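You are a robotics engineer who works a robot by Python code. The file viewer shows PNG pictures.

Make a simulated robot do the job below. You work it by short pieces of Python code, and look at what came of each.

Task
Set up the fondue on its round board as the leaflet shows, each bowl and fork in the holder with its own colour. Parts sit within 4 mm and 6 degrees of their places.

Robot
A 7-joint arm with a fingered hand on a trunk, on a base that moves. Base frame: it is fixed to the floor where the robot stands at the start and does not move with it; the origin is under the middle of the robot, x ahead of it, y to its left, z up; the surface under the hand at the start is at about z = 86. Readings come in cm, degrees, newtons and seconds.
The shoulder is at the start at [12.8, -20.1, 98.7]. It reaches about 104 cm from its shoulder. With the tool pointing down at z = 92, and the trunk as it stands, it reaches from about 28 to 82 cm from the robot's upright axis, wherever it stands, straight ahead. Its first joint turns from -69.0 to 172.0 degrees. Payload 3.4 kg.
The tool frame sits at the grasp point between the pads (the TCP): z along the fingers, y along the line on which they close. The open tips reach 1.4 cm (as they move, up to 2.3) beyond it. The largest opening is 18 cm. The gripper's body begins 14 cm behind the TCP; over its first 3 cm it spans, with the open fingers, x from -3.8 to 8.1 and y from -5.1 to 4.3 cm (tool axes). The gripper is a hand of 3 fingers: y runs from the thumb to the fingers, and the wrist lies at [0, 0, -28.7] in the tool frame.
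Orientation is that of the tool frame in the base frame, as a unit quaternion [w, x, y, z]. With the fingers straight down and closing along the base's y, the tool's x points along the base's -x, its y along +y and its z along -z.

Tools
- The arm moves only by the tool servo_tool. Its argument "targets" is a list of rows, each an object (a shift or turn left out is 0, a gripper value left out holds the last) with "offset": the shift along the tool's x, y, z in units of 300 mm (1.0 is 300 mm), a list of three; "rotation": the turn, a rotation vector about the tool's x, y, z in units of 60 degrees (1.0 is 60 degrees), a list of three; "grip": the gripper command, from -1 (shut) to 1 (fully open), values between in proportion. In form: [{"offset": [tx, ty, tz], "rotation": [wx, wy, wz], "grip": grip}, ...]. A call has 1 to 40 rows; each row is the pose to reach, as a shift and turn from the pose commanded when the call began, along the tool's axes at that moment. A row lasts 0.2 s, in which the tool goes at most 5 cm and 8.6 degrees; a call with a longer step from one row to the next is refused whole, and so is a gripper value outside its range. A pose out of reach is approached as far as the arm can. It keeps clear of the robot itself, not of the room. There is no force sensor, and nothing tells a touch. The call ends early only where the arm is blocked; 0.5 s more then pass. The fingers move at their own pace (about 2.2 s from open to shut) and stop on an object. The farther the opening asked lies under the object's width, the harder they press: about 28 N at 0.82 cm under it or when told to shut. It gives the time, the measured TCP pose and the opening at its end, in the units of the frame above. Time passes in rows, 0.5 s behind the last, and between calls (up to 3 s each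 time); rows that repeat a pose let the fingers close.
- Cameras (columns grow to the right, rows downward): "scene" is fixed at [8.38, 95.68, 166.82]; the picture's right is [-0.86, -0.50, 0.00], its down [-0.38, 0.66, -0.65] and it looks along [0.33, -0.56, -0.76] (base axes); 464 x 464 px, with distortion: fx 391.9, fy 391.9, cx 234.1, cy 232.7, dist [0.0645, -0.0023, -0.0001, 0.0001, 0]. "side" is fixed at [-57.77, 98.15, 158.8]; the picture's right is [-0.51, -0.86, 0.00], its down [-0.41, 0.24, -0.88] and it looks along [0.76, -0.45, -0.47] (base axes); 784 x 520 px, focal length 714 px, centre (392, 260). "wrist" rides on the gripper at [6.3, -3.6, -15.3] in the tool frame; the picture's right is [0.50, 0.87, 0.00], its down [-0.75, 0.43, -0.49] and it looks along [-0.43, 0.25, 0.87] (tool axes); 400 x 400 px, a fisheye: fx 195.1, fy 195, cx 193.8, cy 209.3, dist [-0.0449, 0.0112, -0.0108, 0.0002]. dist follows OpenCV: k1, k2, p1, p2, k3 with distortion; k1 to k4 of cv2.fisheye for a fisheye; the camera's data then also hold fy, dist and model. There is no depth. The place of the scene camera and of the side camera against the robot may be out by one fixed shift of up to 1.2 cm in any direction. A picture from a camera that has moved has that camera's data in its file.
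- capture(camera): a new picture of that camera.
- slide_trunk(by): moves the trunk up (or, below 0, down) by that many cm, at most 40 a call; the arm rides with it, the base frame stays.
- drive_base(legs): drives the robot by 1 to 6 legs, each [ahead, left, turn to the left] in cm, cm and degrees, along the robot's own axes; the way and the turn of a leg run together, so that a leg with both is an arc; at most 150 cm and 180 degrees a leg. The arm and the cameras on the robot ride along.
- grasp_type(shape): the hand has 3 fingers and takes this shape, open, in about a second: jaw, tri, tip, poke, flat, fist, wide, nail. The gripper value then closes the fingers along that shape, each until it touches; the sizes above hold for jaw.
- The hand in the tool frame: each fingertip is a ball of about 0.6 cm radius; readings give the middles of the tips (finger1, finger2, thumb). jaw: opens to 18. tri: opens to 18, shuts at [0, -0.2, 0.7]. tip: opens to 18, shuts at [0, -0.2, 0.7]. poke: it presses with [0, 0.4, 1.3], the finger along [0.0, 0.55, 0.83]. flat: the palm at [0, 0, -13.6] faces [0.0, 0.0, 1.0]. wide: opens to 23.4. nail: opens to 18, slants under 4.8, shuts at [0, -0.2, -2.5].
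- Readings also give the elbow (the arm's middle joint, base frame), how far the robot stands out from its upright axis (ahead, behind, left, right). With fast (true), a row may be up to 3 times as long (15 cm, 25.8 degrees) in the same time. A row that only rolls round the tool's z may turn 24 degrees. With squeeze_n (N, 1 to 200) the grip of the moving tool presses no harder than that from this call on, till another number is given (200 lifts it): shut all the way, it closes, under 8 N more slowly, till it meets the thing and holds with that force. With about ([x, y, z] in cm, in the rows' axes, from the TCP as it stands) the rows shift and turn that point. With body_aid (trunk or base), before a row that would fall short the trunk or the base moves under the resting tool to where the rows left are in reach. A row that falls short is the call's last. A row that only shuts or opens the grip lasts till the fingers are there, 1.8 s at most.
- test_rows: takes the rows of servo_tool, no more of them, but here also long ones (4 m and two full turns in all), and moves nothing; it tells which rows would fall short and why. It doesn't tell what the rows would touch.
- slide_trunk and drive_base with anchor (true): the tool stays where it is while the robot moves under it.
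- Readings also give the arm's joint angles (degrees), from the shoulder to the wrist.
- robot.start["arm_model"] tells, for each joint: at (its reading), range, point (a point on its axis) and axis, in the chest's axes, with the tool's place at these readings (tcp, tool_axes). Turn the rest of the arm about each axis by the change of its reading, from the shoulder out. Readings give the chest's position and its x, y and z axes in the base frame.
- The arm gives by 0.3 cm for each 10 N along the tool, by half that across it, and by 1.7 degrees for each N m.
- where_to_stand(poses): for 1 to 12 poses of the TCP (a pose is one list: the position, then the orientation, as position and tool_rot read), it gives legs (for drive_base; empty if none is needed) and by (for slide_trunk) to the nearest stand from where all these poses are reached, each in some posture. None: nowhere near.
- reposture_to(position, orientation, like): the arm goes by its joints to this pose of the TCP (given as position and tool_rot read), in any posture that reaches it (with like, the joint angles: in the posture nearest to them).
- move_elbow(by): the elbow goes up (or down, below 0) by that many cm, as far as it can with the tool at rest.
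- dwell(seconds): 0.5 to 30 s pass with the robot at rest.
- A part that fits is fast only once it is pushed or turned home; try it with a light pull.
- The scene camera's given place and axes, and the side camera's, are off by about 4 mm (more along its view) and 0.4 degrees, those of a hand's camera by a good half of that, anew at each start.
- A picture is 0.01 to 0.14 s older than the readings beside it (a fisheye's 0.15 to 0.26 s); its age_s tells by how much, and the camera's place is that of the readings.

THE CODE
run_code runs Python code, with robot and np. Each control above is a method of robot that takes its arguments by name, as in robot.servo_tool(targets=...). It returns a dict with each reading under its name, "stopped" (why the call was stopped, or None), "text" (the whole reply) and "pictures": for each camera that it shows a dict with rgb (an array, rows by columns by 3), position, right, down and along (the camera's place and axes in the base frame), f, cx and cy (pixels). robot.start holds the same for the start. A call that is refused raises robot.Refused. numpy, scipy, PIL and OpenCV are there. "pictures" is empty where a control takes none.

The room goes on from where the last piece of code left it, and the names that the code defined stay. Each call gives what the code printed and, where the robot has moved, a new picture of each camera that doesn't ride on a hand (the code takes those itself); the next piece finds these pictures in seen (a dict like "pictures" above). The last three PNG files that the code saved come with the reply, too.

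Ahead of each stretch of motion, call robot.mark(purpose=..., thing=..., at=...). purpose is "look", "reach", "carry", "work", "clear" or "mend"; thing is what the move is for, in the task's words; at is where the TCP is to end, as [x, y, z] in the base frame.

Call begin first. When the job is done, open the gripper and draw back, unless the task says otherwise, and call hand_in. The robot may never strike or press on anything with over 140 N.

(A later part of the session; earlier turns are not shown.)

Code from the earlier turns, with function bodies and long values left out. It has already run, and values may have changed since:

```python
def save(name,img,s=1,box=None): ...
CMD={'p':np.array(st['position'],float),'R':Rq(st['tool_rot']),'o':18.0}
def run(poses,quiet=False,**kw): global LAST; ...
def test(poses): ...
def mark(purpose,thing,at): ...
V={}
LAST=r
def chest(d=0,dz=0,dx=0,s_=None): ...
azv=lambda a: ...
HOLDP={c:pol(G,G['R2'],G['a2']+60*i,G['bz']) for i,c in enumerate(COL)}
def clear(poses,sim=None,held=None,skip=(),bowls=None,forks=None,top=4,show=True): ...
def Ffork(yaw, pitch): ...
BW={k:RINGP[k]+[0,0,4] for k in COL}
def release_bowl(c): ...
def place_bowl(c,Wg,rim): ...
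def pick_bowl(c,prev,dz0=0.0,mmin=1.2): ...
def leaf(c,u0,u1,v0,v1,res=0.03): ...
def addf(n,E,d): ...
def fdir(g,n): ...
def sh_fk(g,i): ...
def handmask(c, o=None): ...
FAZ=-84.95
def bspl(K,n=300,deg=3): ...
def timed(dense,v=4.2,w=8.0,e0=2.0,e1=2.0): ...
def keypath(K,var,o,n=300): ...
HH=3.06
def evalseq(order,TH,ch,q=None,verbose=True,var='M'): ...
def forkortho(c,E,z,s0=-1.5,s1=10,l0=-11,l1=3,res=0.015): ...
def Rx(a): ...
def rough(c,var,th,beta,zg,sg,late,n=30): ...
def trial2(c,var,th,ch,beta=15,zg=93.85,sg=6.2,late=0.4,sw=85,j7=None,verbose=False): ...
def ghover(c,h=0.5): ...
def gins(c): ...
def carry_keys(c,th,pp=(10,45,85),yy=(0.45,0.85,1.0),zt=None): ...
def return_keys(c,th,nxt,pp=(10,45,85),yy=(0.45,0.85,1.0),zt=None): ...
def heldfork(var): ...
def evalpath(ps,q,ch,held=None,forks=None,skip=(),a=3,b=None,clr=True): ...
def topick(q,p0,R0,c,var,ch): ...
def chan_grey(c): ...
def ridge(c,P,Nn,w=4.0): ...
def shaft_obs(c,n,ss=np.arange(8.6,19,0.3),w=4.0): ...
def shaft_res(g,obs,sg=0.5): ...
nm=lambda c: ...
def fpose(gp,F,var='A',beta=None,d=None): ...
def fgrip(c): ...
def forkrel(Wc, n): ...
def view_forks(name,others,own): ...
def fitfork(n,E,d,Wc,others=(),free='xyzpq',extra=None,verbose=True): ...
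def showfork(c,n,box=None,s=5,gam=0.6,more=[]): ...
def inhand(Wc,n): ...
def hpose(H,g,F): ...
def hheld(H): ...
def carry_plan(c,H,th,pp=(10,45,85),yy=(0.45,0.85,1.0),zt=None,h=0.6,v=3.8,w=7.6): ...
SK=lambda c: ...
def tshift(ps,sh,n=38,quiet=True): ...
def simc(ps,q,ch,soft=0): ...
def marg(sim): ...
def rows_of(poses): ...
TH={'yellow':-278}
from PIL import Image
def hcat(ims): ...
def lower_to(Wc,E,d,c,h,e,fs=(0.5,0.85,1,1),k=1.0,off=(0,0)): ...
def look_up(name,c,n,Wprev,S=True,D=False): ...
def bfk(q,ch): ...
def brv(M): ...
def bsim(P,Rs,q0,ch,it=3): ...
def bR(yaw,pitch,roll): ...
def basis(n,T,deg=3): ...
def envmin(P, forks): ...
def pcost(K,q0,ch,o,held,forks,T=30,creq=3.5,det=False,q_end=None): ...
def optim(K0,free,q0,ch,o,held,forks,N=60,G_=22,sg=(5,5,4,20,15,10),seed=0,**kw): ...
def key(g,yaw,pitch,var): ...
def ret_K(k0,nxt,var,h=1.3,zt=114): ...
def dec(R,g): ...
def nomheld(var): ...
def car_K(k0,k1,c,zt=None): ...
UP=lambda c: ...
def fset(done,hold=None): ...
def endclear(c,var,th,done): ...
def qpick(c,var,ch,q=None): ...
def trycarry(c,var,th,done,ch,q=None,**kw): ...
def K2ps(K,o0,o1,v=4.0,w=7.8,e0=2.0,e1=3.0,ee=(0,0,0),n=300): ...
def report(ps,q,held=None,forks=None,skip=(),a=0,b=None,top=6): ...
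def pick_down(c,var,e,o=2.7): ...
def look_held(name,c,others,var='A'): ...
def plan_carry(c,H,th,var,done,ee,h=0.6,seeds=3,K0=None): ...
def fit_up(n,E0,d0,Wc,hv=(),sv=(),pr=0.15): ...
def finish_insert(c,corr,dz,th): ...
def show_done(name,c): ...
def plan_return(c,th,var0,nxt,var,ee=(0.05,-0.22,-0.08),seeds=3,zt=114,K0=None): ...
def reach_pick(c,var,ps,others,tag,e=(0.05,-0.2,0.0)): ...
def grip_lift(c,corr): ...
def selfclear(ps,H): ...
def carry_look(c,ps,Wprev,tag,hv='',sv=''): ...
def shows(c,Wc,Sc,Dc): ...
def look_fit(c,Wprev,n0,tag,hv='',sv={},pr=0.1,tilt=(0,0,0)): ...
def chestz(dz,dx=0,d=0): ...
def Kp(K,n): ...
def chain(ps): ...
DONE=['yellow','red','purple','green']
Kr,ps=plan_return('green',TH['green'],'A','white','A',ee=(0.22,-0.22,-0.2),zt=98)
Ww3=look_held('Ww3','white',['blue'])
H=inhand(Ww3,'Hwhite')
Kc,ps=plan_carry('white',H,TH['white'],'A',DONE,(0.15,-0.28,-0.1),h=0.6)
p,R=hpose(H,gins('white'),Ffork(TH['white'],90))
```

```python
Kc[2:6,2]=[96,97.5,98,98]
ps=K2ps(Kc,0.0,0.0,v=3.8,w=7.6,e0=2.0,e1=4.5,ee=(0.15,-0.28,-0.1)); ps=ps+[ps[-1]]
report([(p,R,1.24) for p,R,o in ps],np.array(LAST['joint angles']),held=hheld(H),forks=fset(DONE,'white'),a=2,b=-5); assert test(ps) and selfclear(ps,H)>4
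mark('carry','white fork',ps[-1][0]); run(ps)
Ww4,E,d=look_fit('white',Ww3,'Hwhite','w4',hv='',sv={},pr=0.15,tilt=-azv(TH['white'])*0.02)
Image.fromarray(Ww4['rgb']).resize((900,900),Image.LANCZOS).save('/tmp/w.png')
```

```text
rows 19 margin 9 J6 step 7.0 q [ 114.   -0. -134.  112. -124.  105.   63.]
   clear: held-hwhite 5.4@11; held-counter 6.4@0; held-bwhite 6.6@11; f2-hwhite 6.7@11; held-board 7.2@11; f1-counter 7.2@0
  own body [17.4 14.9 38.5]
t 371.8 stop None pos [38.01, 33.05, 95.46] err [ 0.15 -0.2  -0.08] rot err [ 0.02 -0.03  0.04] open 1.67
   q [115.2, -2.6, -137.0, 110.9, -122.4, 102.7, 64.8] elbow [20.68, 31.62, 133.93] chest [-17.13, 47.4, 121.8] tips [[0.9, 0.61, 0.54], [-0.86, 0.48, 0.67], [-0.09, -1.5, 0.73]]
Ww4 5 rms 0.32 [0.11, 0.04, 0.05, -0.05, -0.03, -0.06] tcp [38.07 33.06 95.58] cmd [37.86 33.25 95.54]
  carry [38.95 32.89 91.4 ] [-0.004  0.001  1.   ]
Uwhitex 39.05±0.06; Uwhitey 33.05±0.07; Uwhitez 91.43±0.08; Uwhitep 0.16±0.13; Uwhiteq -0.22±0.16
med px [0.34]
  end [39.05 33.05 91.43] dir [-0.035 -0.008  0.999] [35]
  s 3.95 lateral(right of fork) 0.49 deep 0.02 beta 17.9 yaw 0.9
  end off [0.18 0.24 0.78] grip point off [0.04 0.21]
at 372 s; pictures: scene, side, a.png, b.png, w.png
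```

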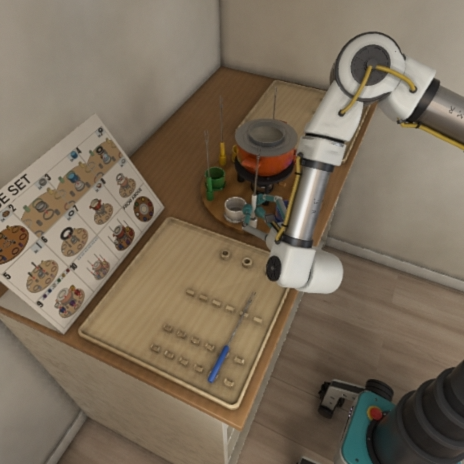

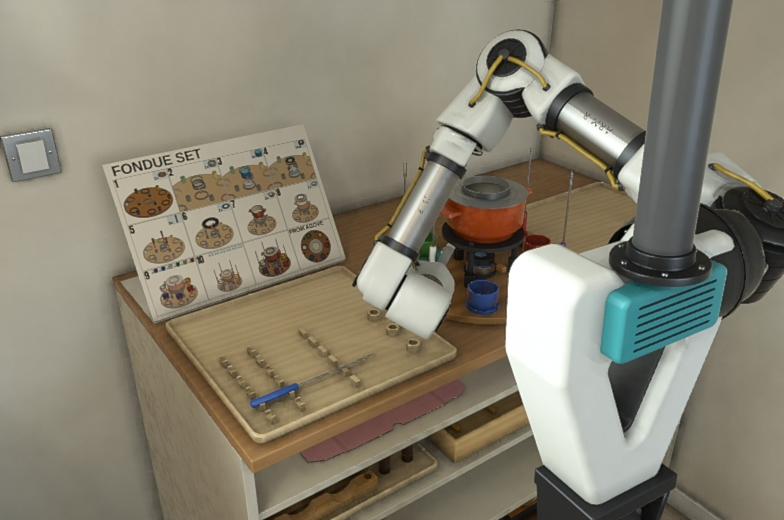

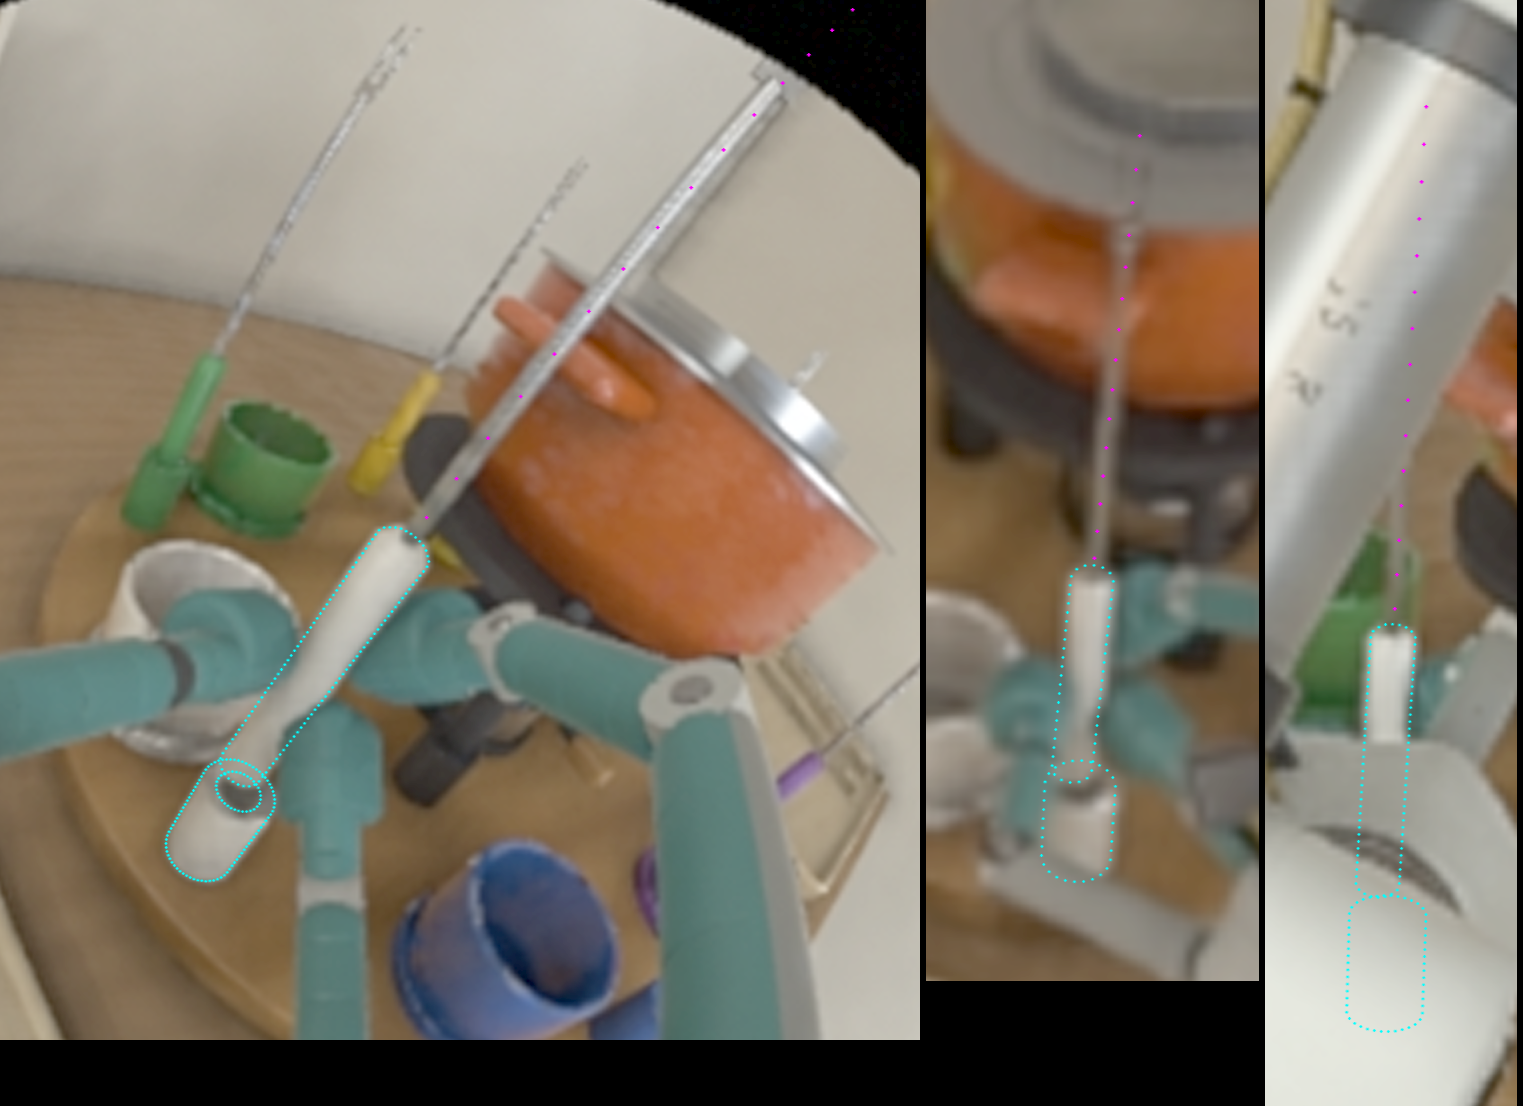

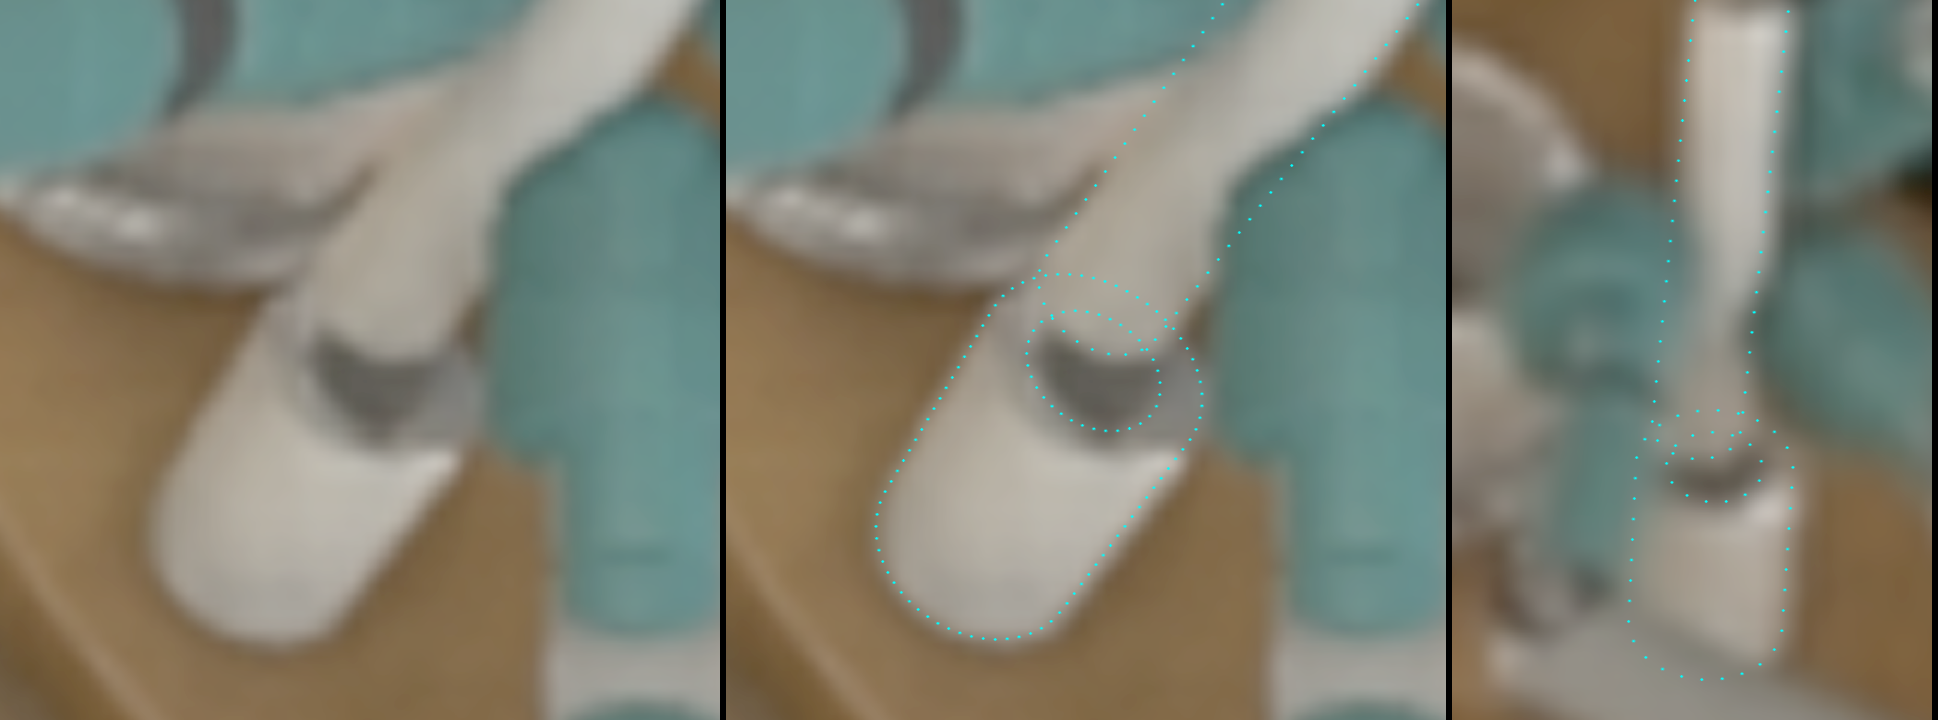

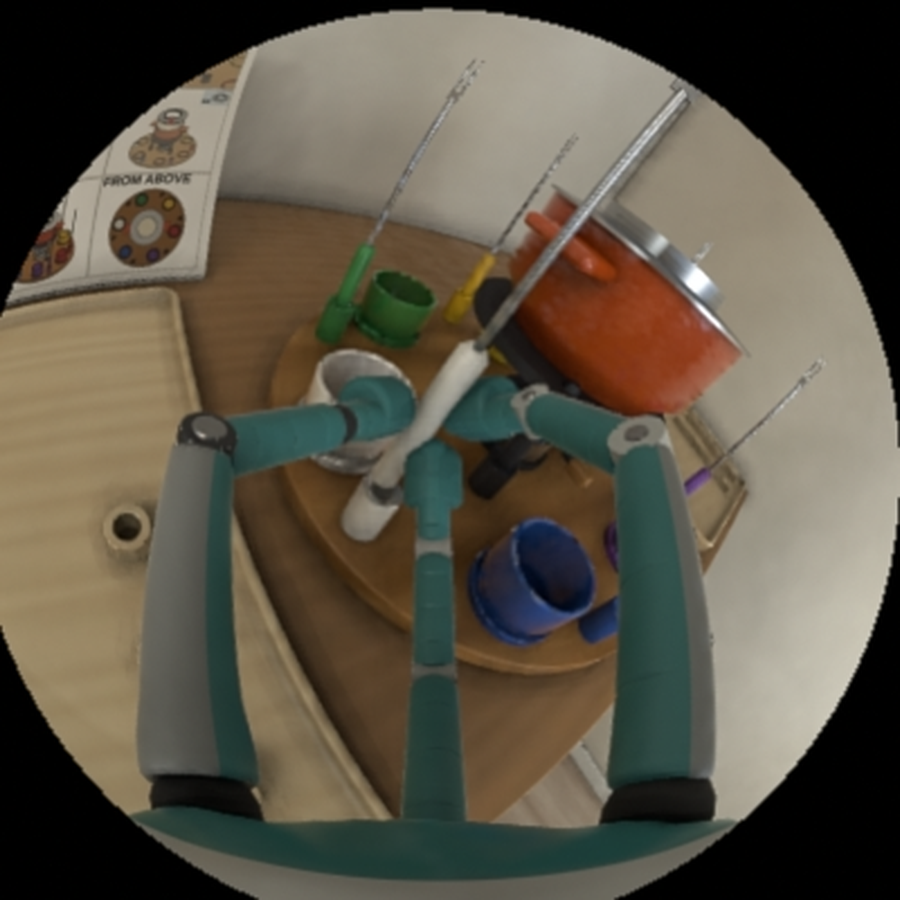

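```python
E,d=fit_up('Uwhite',E,d,Ww4,hv=[V['Sw4']]); print((E-HOLDP['white']-[0,0,HH]).round(2))
r=run(lower_to(Ww4,E,d,'white',0.2,(0.2,-0.24,-0.08),k=0.85))
Ww5,E,d=look_fit('white',Ww4,'Uwhite','w5',hv='S')
```

```text
Uwhitex 39.01±0.05; Uwhitey 33.11±0.07; Uwhitez 91.46±0.06; Uwhitep -0.07±0.05; Uwhiteq -0.09±0.06
med px [0.33, 0.14]
  end [39.01 33.11 91.46] dir [-0.028 -0.017  0.999] [35, 33]
  s 3.92 lateral(right of fork) 0.50 deep 0.05 beta 17.2 yaw 1.1
[0.14 0.3  0.81]
  move [-0.03 -0.19 -0.47]
t 372.8 stop None pos [37.92, 32.93, 94.85] err [ 0.09 -0.13 -0.22] rot err [ 0.13 -0.01  0.07] open 1.67
   q [114.8, -2.6, -137.2, 110.6, -122.0, 102.1, 63.5] elbow [20.84, 31.34, 133.47] chest [-17.13, 47.4, 121.8] tips [[0.9, 0.61, 0.54], [-0.86, 0.48, 0.67], [-0.09, -1.5, 0.73]]
Ww5 5 rms 0.61 [0.07, 0.04, 0.0, -0.01, 0.0, -0.08] tcp [37.98 32.89 94.88] cmd [37.83 33.06 95.07]
  carry [38.81 32.89 90.74] [-0.002 -0.006  1.   ]
Uwhitex 38.82±0.05; Uwhitey 32.81±0.06; Uwhitez 90.74±0.05; Uwhitep 0.10±0.05; Uwhiteq 0.18±0.06
med px [0.34, 0.31]
  end [38.82 32.81 90.74] dir [-0.011  0.013  1.   ] [35, 34]
  s 3.91 lateral(right of fork) 0.47 deep 0.06 beta 18.3 yaw 0.6
  end off [-0.06  0.    0.09] grip point off [-0.1   0.05]
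at 373 s; pictures: scene, side, a.png, b.png
```

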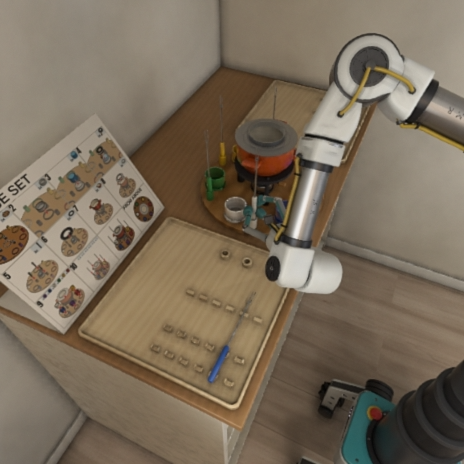

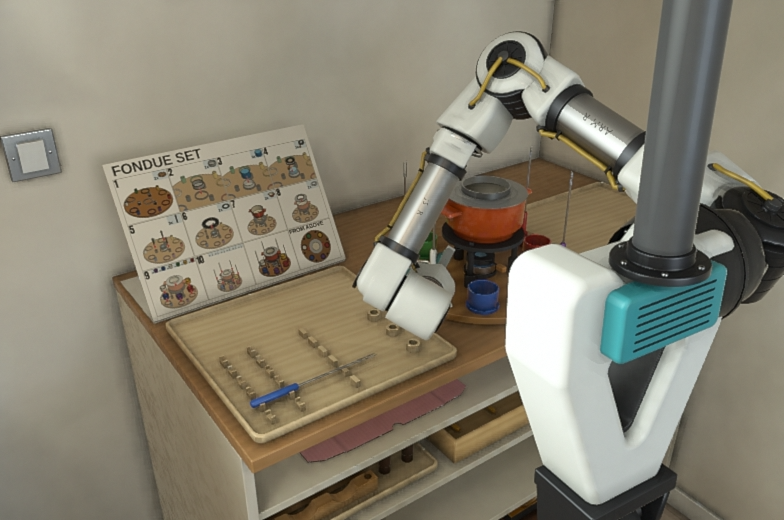

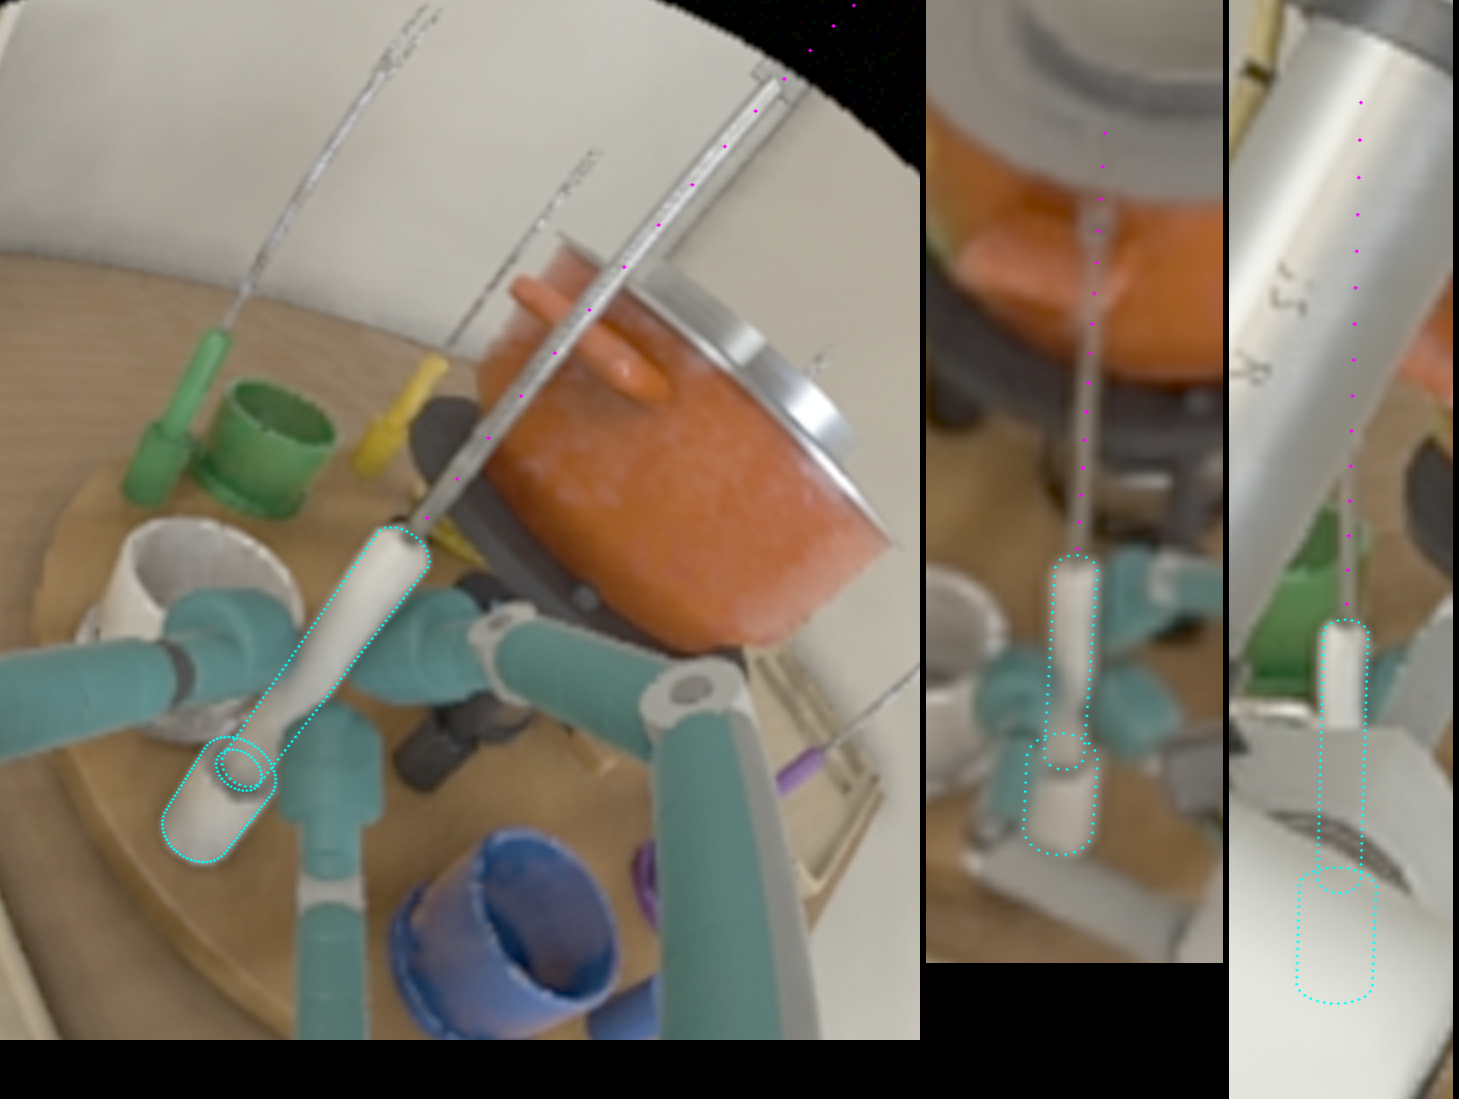

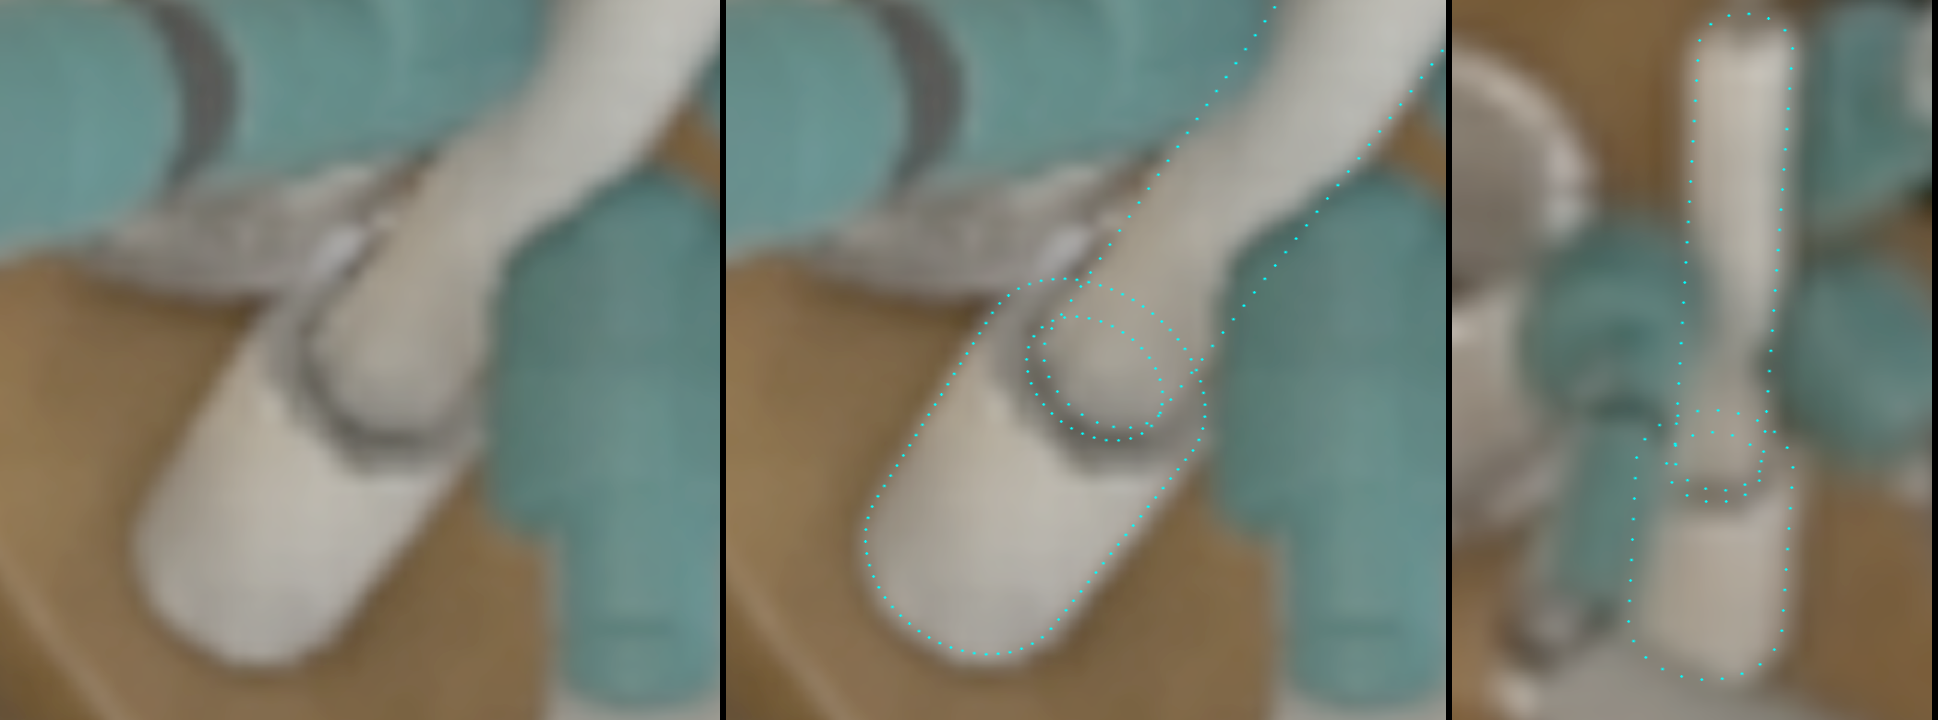

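```python
p0=CMD['p'].copy(); R_=CMD['R']; cr=np.array([0.05,-0.01,0])
r=run([(p0+cr+[0,0,-z],R_,0.0) for z in (0.15,0.4,0.65,0.85)])
Ww6,E,d=look_fit('white',Ww5,'Uwhite','w6',hv='S')
```

```text
t 374.1 stop None pos [37.81, 32.92, 94.08] err [-0.07 -0.13 -0.14] rot err [-0.   -0.04 -0.17] open 1.7
   q [113.7, -2.9, -137.7, 109.9, -122.5, 102.2, 63.9] elbow [21.22, 31.71, 133.13] chest [-17.13, 47.4, 121.8] tips [[0.9, 0.61, 0.54], [-0.86, 0.48, 0.67], [-0.09, -1.5, 0.73]]
Ww6 3 rms 0.2 [0.06, 0.05, -0.03, 0.03, 0.02, -0.05] tcp [37.99 32.96 94.11] cmd [37.88 33.05 94.22]
  carry [38.83 32.89 89.98] [-0.011  0.011  1.   ]
Uwhitex 38.90±0.06; Uwhitey 32.82±0.07; Uwhitez 90.01±0.05; Uwhitep 0.04±0.06; Uwhiteq 0.01±0.08
med px [0.58, 0.09]
  end [38.9  32.82 90.01] dir [-0.015  0.013  1.   ] [35, 31]
  s 3.88 lateral(right of fork) 0.45 deep -0.02 beta 18.6 yaw 0.7
  end off [ 0.03  0.01 -0.65] grip point off [-0.03  0.06]
at 374 s; pictures: scene, side, a.png, b.png
```

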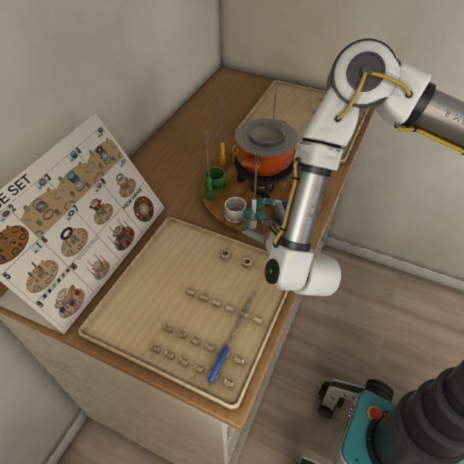

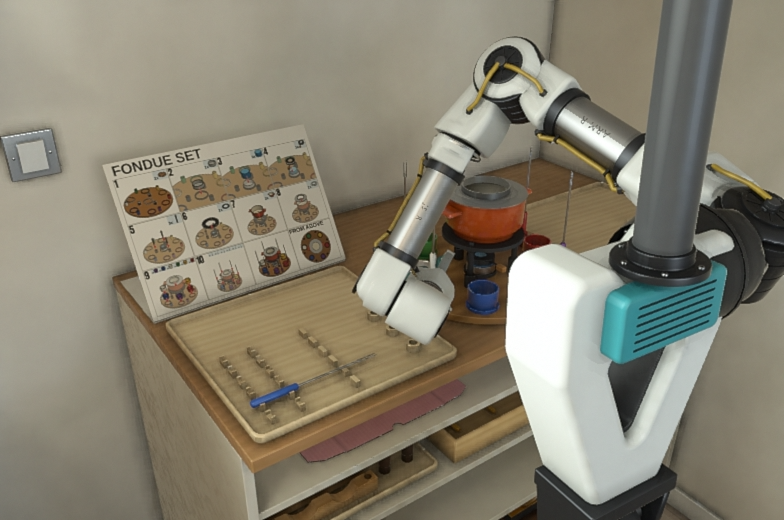

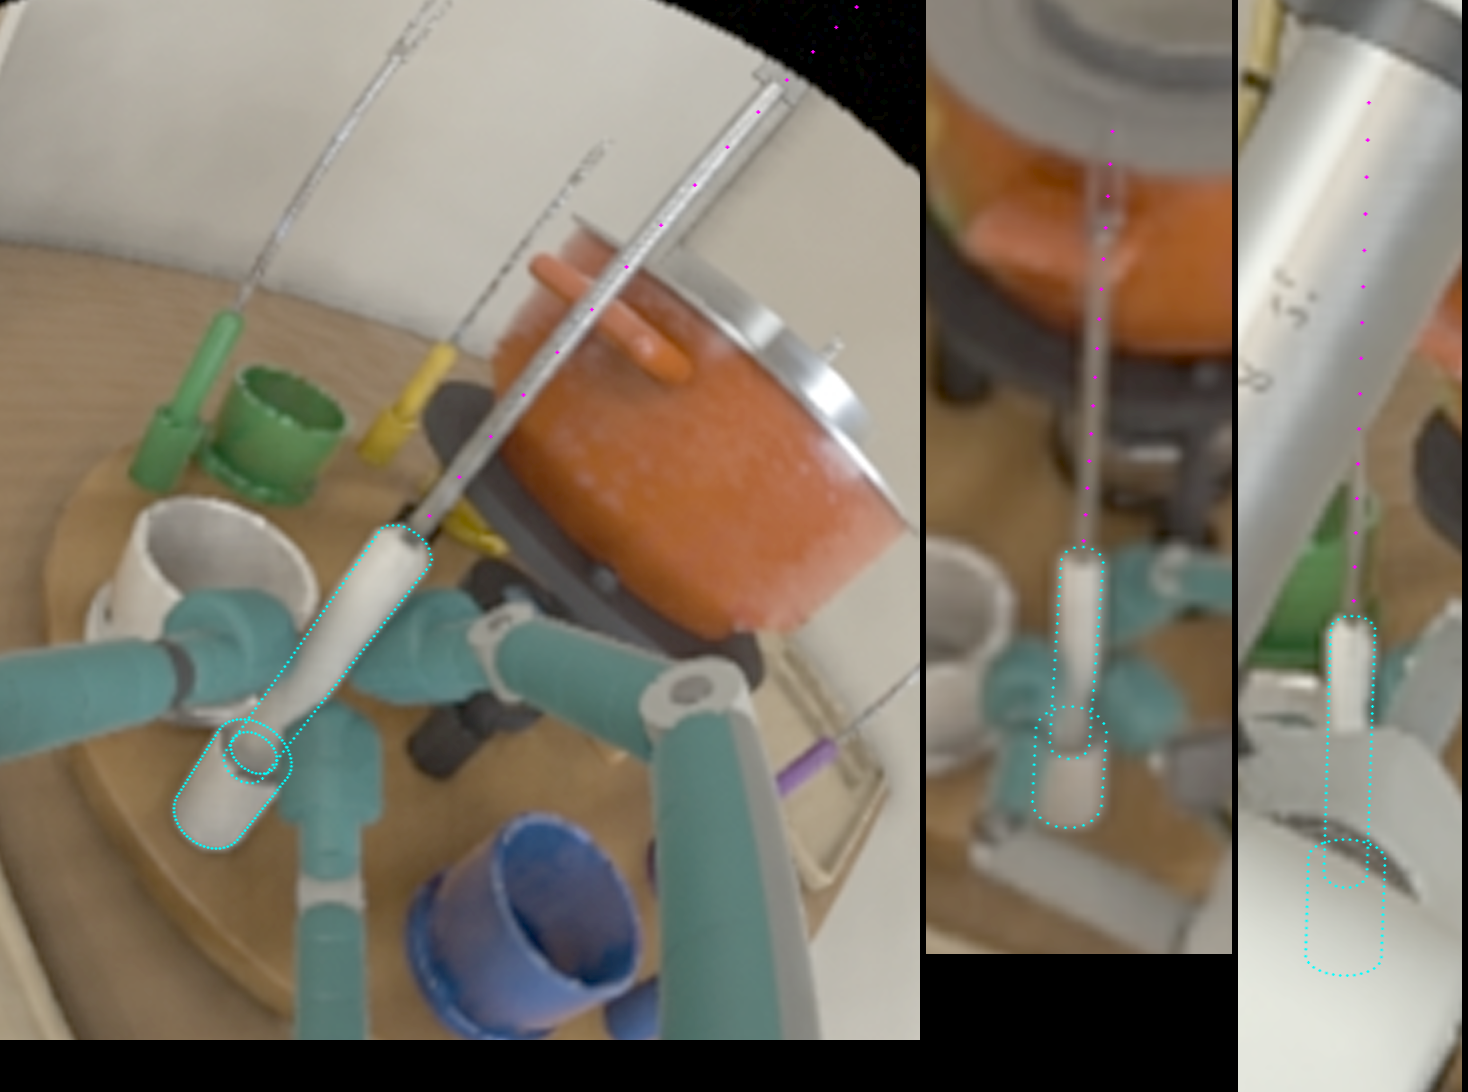

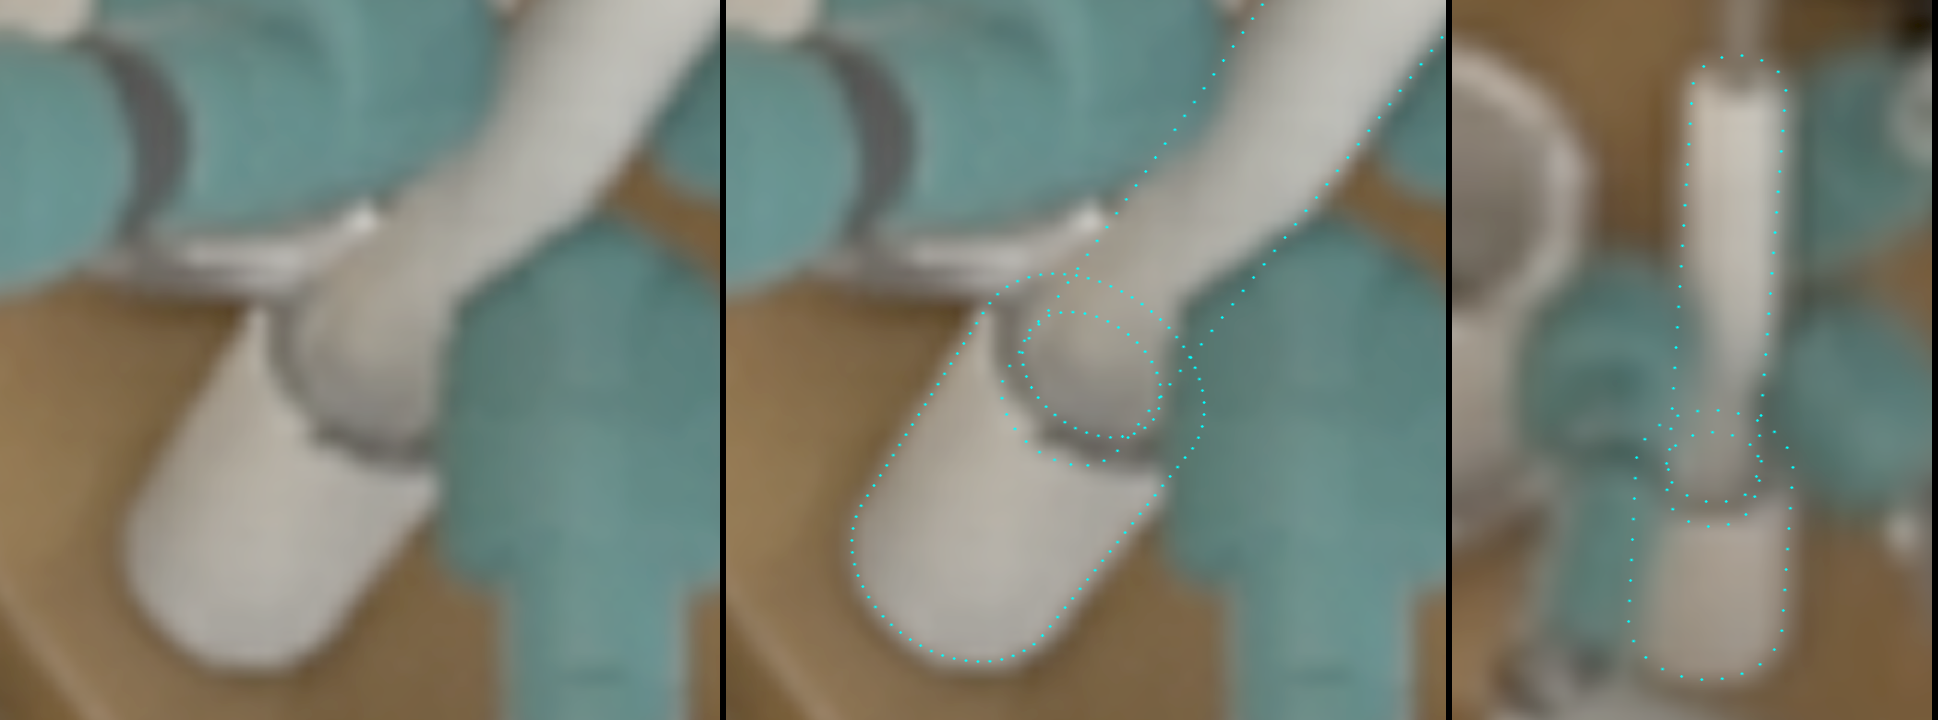

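```python
r=finish_insert('white',(0.02,-0.03),1.1,TH['white'])
Ww7,Sw7,Dw7=show_done('w7','white')
```

```text
t 375.2 stop None pos [37.98, 32.94, 92.85] err [ 0.08 -0.08 -0.27] rot err [ 0.09 -0.07 -0.11] open 1.7
   q [112.1, -3.4, -138.3, 109.0, -123.2, 102.2, 64.6] elbow [21.27, 31.87, 131.63] chest [-17.13, 47.4, 121.8] tips [[0.9, 0.61, 0.54], [-0.86, 0.48, 0.67], [-0.09, -1.5, 0.73]]
t 376.4 stop None pos [38.06, 32.83, 93.07] err [ 0.16 -0.19 -0.25] rot err [ 0.13 -0.01  0.07] open 2.43
   q [112.4, -3.3, -138.2, 109.2, -123.1, 102.2, 64.5] elbow [21.32, 31.73, 131.96] chest [-17.13, 47.4, 121.8] tips [[1.53, 0.85, 0.69], [-1.53, 0.84, 0.72], [-0.01, -1.81, 0.65]]
Ww7 3 rms 0.31 [0.02, 0.05, 0.03, -0.0, 0.03, -0.02] tcp [37.98 32.85 93.18] cmd [37.9  33.02 93.32]
at 376 s; pictures: scene, side, a.png
```

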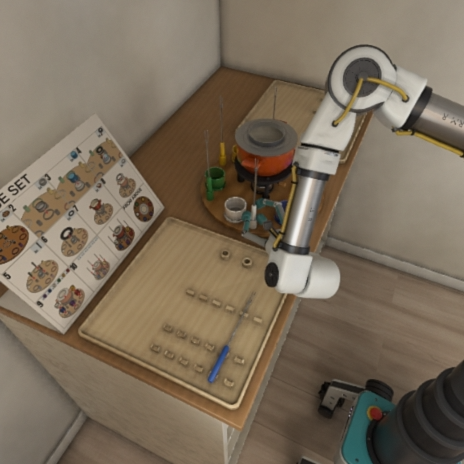

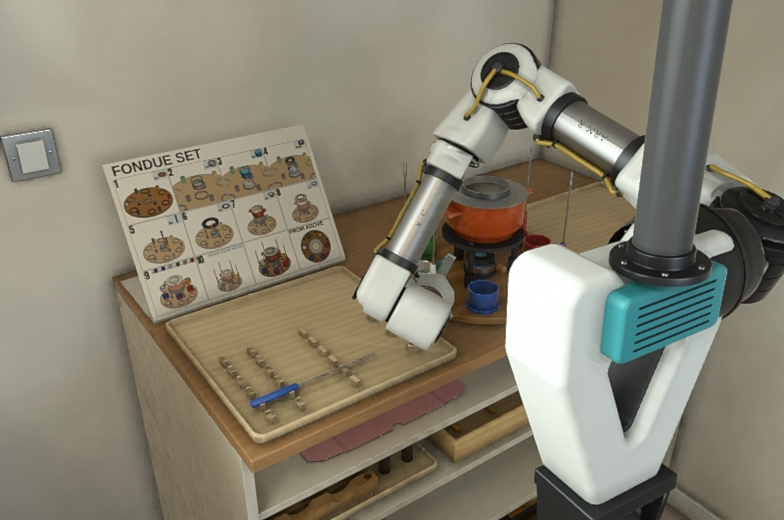

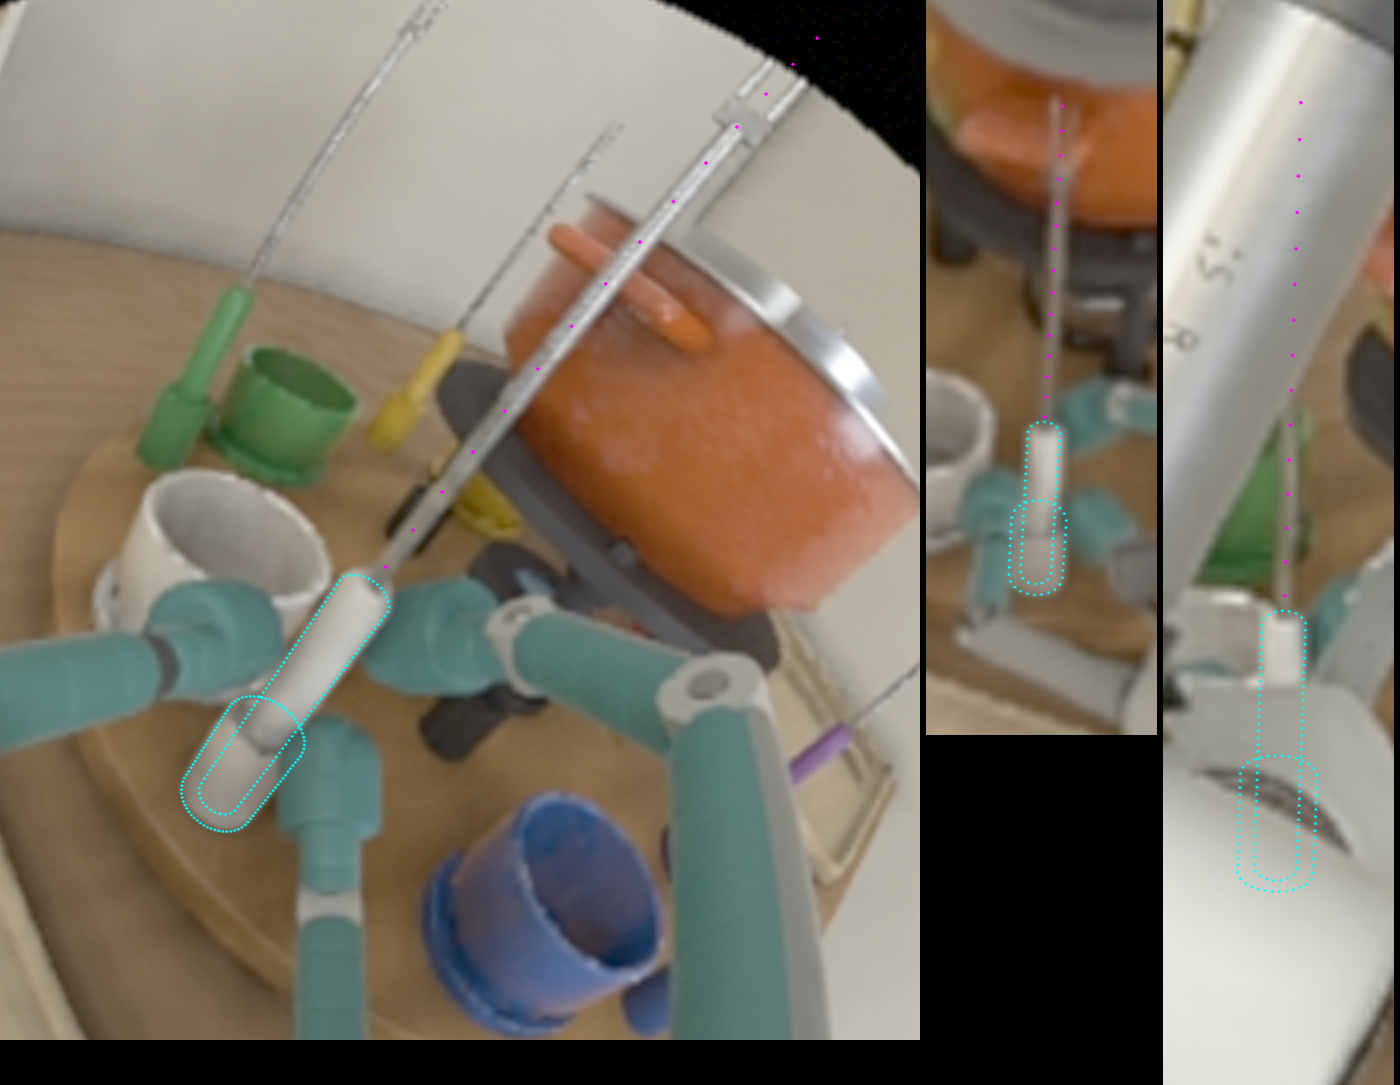

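```python
DONE=['yellow','red','purple','green','white']
Kr,ps=plan_return('white',TH['white'],'A','blue','A',ee=(0.22,-0.3,-0.2),zt=98,seeds=2)
Kr[2:6,2]=np.maximum(Kr[2:6,2],[95,96.5,96.5,96]); ps=K2ps(Kr,2.45,2.7,ee=(0.22,-0.3,-0.2),e0=3.0,e1=4.0); ps=ps+[ps[-1]]
Q=report(ps,np.array(LAST['joint angles']),forks=fset(DONE),a=3,b=-5); print(test(ps))
for th in (-35,-45,-55,-65):
    a=key(fgrip('blue')+[0,0,2],FAZ,0,'A'); b=key(ghover('blue',0.6),th,87,'A')
    K,s,qe,cst=optim(car_K(a,b,'blue'),[2,3,4,5],Q[-1],chest(),1.24,nomheld('A'),fset(DONE,'blue'),sg=(4,4,3,15,12,6),G_=25); e=key(gins('blue'),th,87,'A')
    print(th,s,endclear('blue','A',th,DONE)[1],chain(Kp(Kr,14)+Kp(K,22)+[(e[:3],bR(*e[3:]),2.7)]))
```

```text
cost 21 rows 13 len 41 turn 99 m 9(J3) viol 0.0 jr 8 err 0.0 q [94, 6, -97, 84, -84, 69, 72]
cost 21 rows 13 len 41 turn 99 m 9(J3) viol 0.0 jr 8 err 0.0 q [93, 6, -97, 84, -85, 69, 72]
[[ 38.  33.  93. -38.  88.  -1.]
 [ 36.  35.  94. -38.  88.  -1.]
 [ 34.  39.  94. -46.  67.   5.]
 [ 32.  47.  94. -52.  50.   8.]
 [ 30.  56.  94. -61.  33.   8.]
 [ 28.  64.  93. -72.  18.   3.]
 [ 26.  69.  94. -85.   0.   0.]
 [ 26.  69.  90. -85.   0.   0.]]
rows 18 margin 10 J3 step 5.0 q [ 93.   5. -97.  84. -84.  69.  73.]
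   clear: f2-fblue 3.8@4; f1-fblue 4.2@8; th-fblue 4.7@8; f2-counter 5.0@0; th-counter 6.0@6; f1-counter 6.0@8
test True
[37.4 33.4 93.5]   clear: f1-fwhite 0.2@0; th-fwhite 0.5@0; f2-fwhite 0.7@0
[36.1 34.8 93.9]   clear: f1-fwhite 1.3@0; th-fwhite 2.0@0; f2-hwhite 2.2@0
[34.9 36.4 94.1]   clear: f1-fwhite 3.0@0; th-fwhite 3.9@0; f2-hwhite 4.1@0
[34.1 38.2 94. ]   clear: f1-fwhite 4.6@0; f2-counter 4.8@0; f1-hwhite 5.7@0
[33.4 40.1 94. ]   clear: f2-counter 5.0@0; f1-fwhite 6.4@0; th-counter 6.4@0
rows 18 margin 10 J3 step 6.0 q [ 94.   5. -97.  84. -84.  69.  73.]
   clear: f1-fwhite 4.6@0; f1-fblue 5.5@9; f2-counter 5.7@0; th-fwhite 5.7@0; f2-fblue 5.8@9; th-fblue 5.9@9
True
-35 cost 73 rows 14 len 53 turn 106 m 2(J3) viol 0.0 jr 11 err 0.0 q [115, 8, -145, 138, -131, 111, 81] th-bblue 1.5@1; f2-board 2.5@1 OK
-45 cost 44 rows 13 len 52 turn 97 m 4(J3) viol 0.0 jr 8 err 0.0 q [116, 6, -143, 130, -120, 109, 81] th-bblue 1.2@1; f2-board 2.5@1 OK
-55 cost 36 rows 13 len 52 turn 97 m 6(J3) viol 0.0 jr 7 err 0.0 q [116, 5, -141, 122, -111, 108, 80] th-bblue 1.1@1; f2-counter 2.5@1 OK
-65 cost 35 rows 14 len 52 turn 96 m 6(J3) viol 0.0 jr 7 err 0.0 q [115, 4, -141, 114, -103, 108, 78] th-bblue 1.0@1; f2-counter 2.4@1 OK
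at 376 s; pictures: scene, side
```

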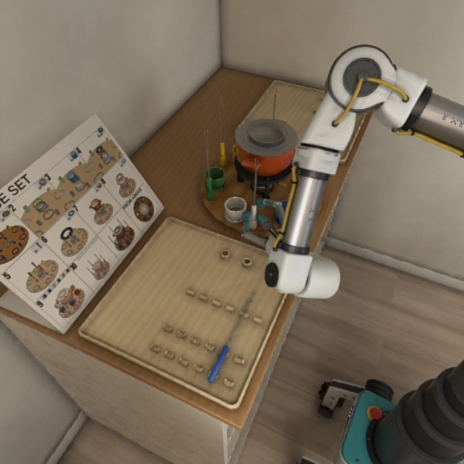

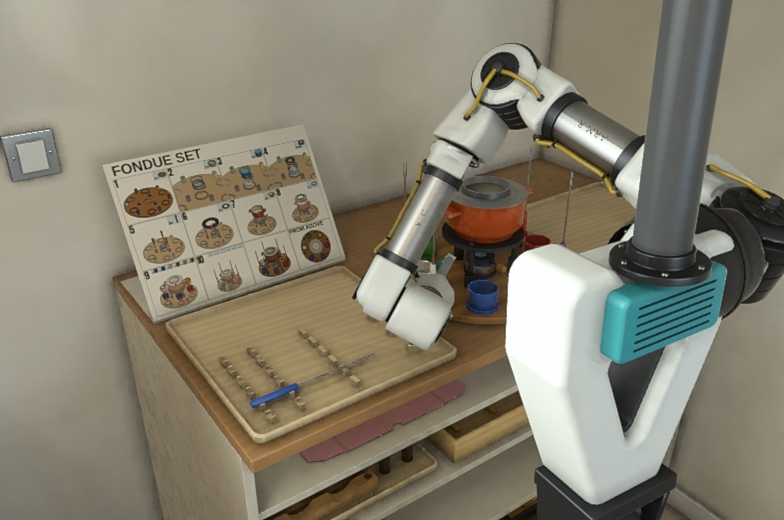

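```python
Wb1=reach_pick('blue','A',ps,[],'b',e=(0.24,-0.28,-0.25))
```

```text
t 380.3 stop None pos [26.44, 69.67, 89.97] err [ 0.17 -0.01 -0.2 ] rot err [-0.19 -0.13 -0.41] open 2.73
   q [94.8, 5.2, -98.0, 84.5, -83.6, 68.1, 73.2] elbow [22.96, 27.41, 122.17] chest [-17.04, 47.47, 121.47] tips [[1.67, 0.99, 0.72], [-1.68, 0.89, 0.7], [0.08, -1.88, 0.76]]
Wb0t0 0.03±0.03; Wb0t1 0.04±0.05; Wb0t2 0.05±0.08; Wb0r0 0.05±0.09; Wb0r1 -0.03±0.09; Wb0r2 0.05±0.08
med px [0.58]
[26.37 69.61 90.01] [26.27 69.68 90.17]
  s 3.66 lateral(right of fork) 0.55 deep -1.35 beta 14.8 yaw -0.2
t 381.3 stop None pos [26.42, 69.54, 88.67] err [ 0.17 -0.12 -0.25] rot err [-0.18 -0.31 -0.27] open 2.73
   q [93.9, 5.1, -98.7, 84.2, -84.5, 67.3, 73.0] elbow [23.15, 27.42, 121.14] chest [-17.05, 47.47, 121.46] tips [[1.67, 0.99, 0.72], [-1.68, 0.89, 0.7], [0.08, -1.88, 0.76]]
Wb1t0 -0.00±0.03; Wb1t1 0.01±0.06; Wb1t2 0.05±0.07; Wb1r0 0.04±0.09; Wb1r1 -0.04±0.09; Wb1r2 0.05±0.08
med px [0.83]
[26.44 69.52 88.72] [26.25 69.66 88.92]
  s 3.76 lateral(right of fork) 0.49 deep -0.05 beta 14.8 yaw -0.3
at 381 s; pictures: scene, side, a.png
```

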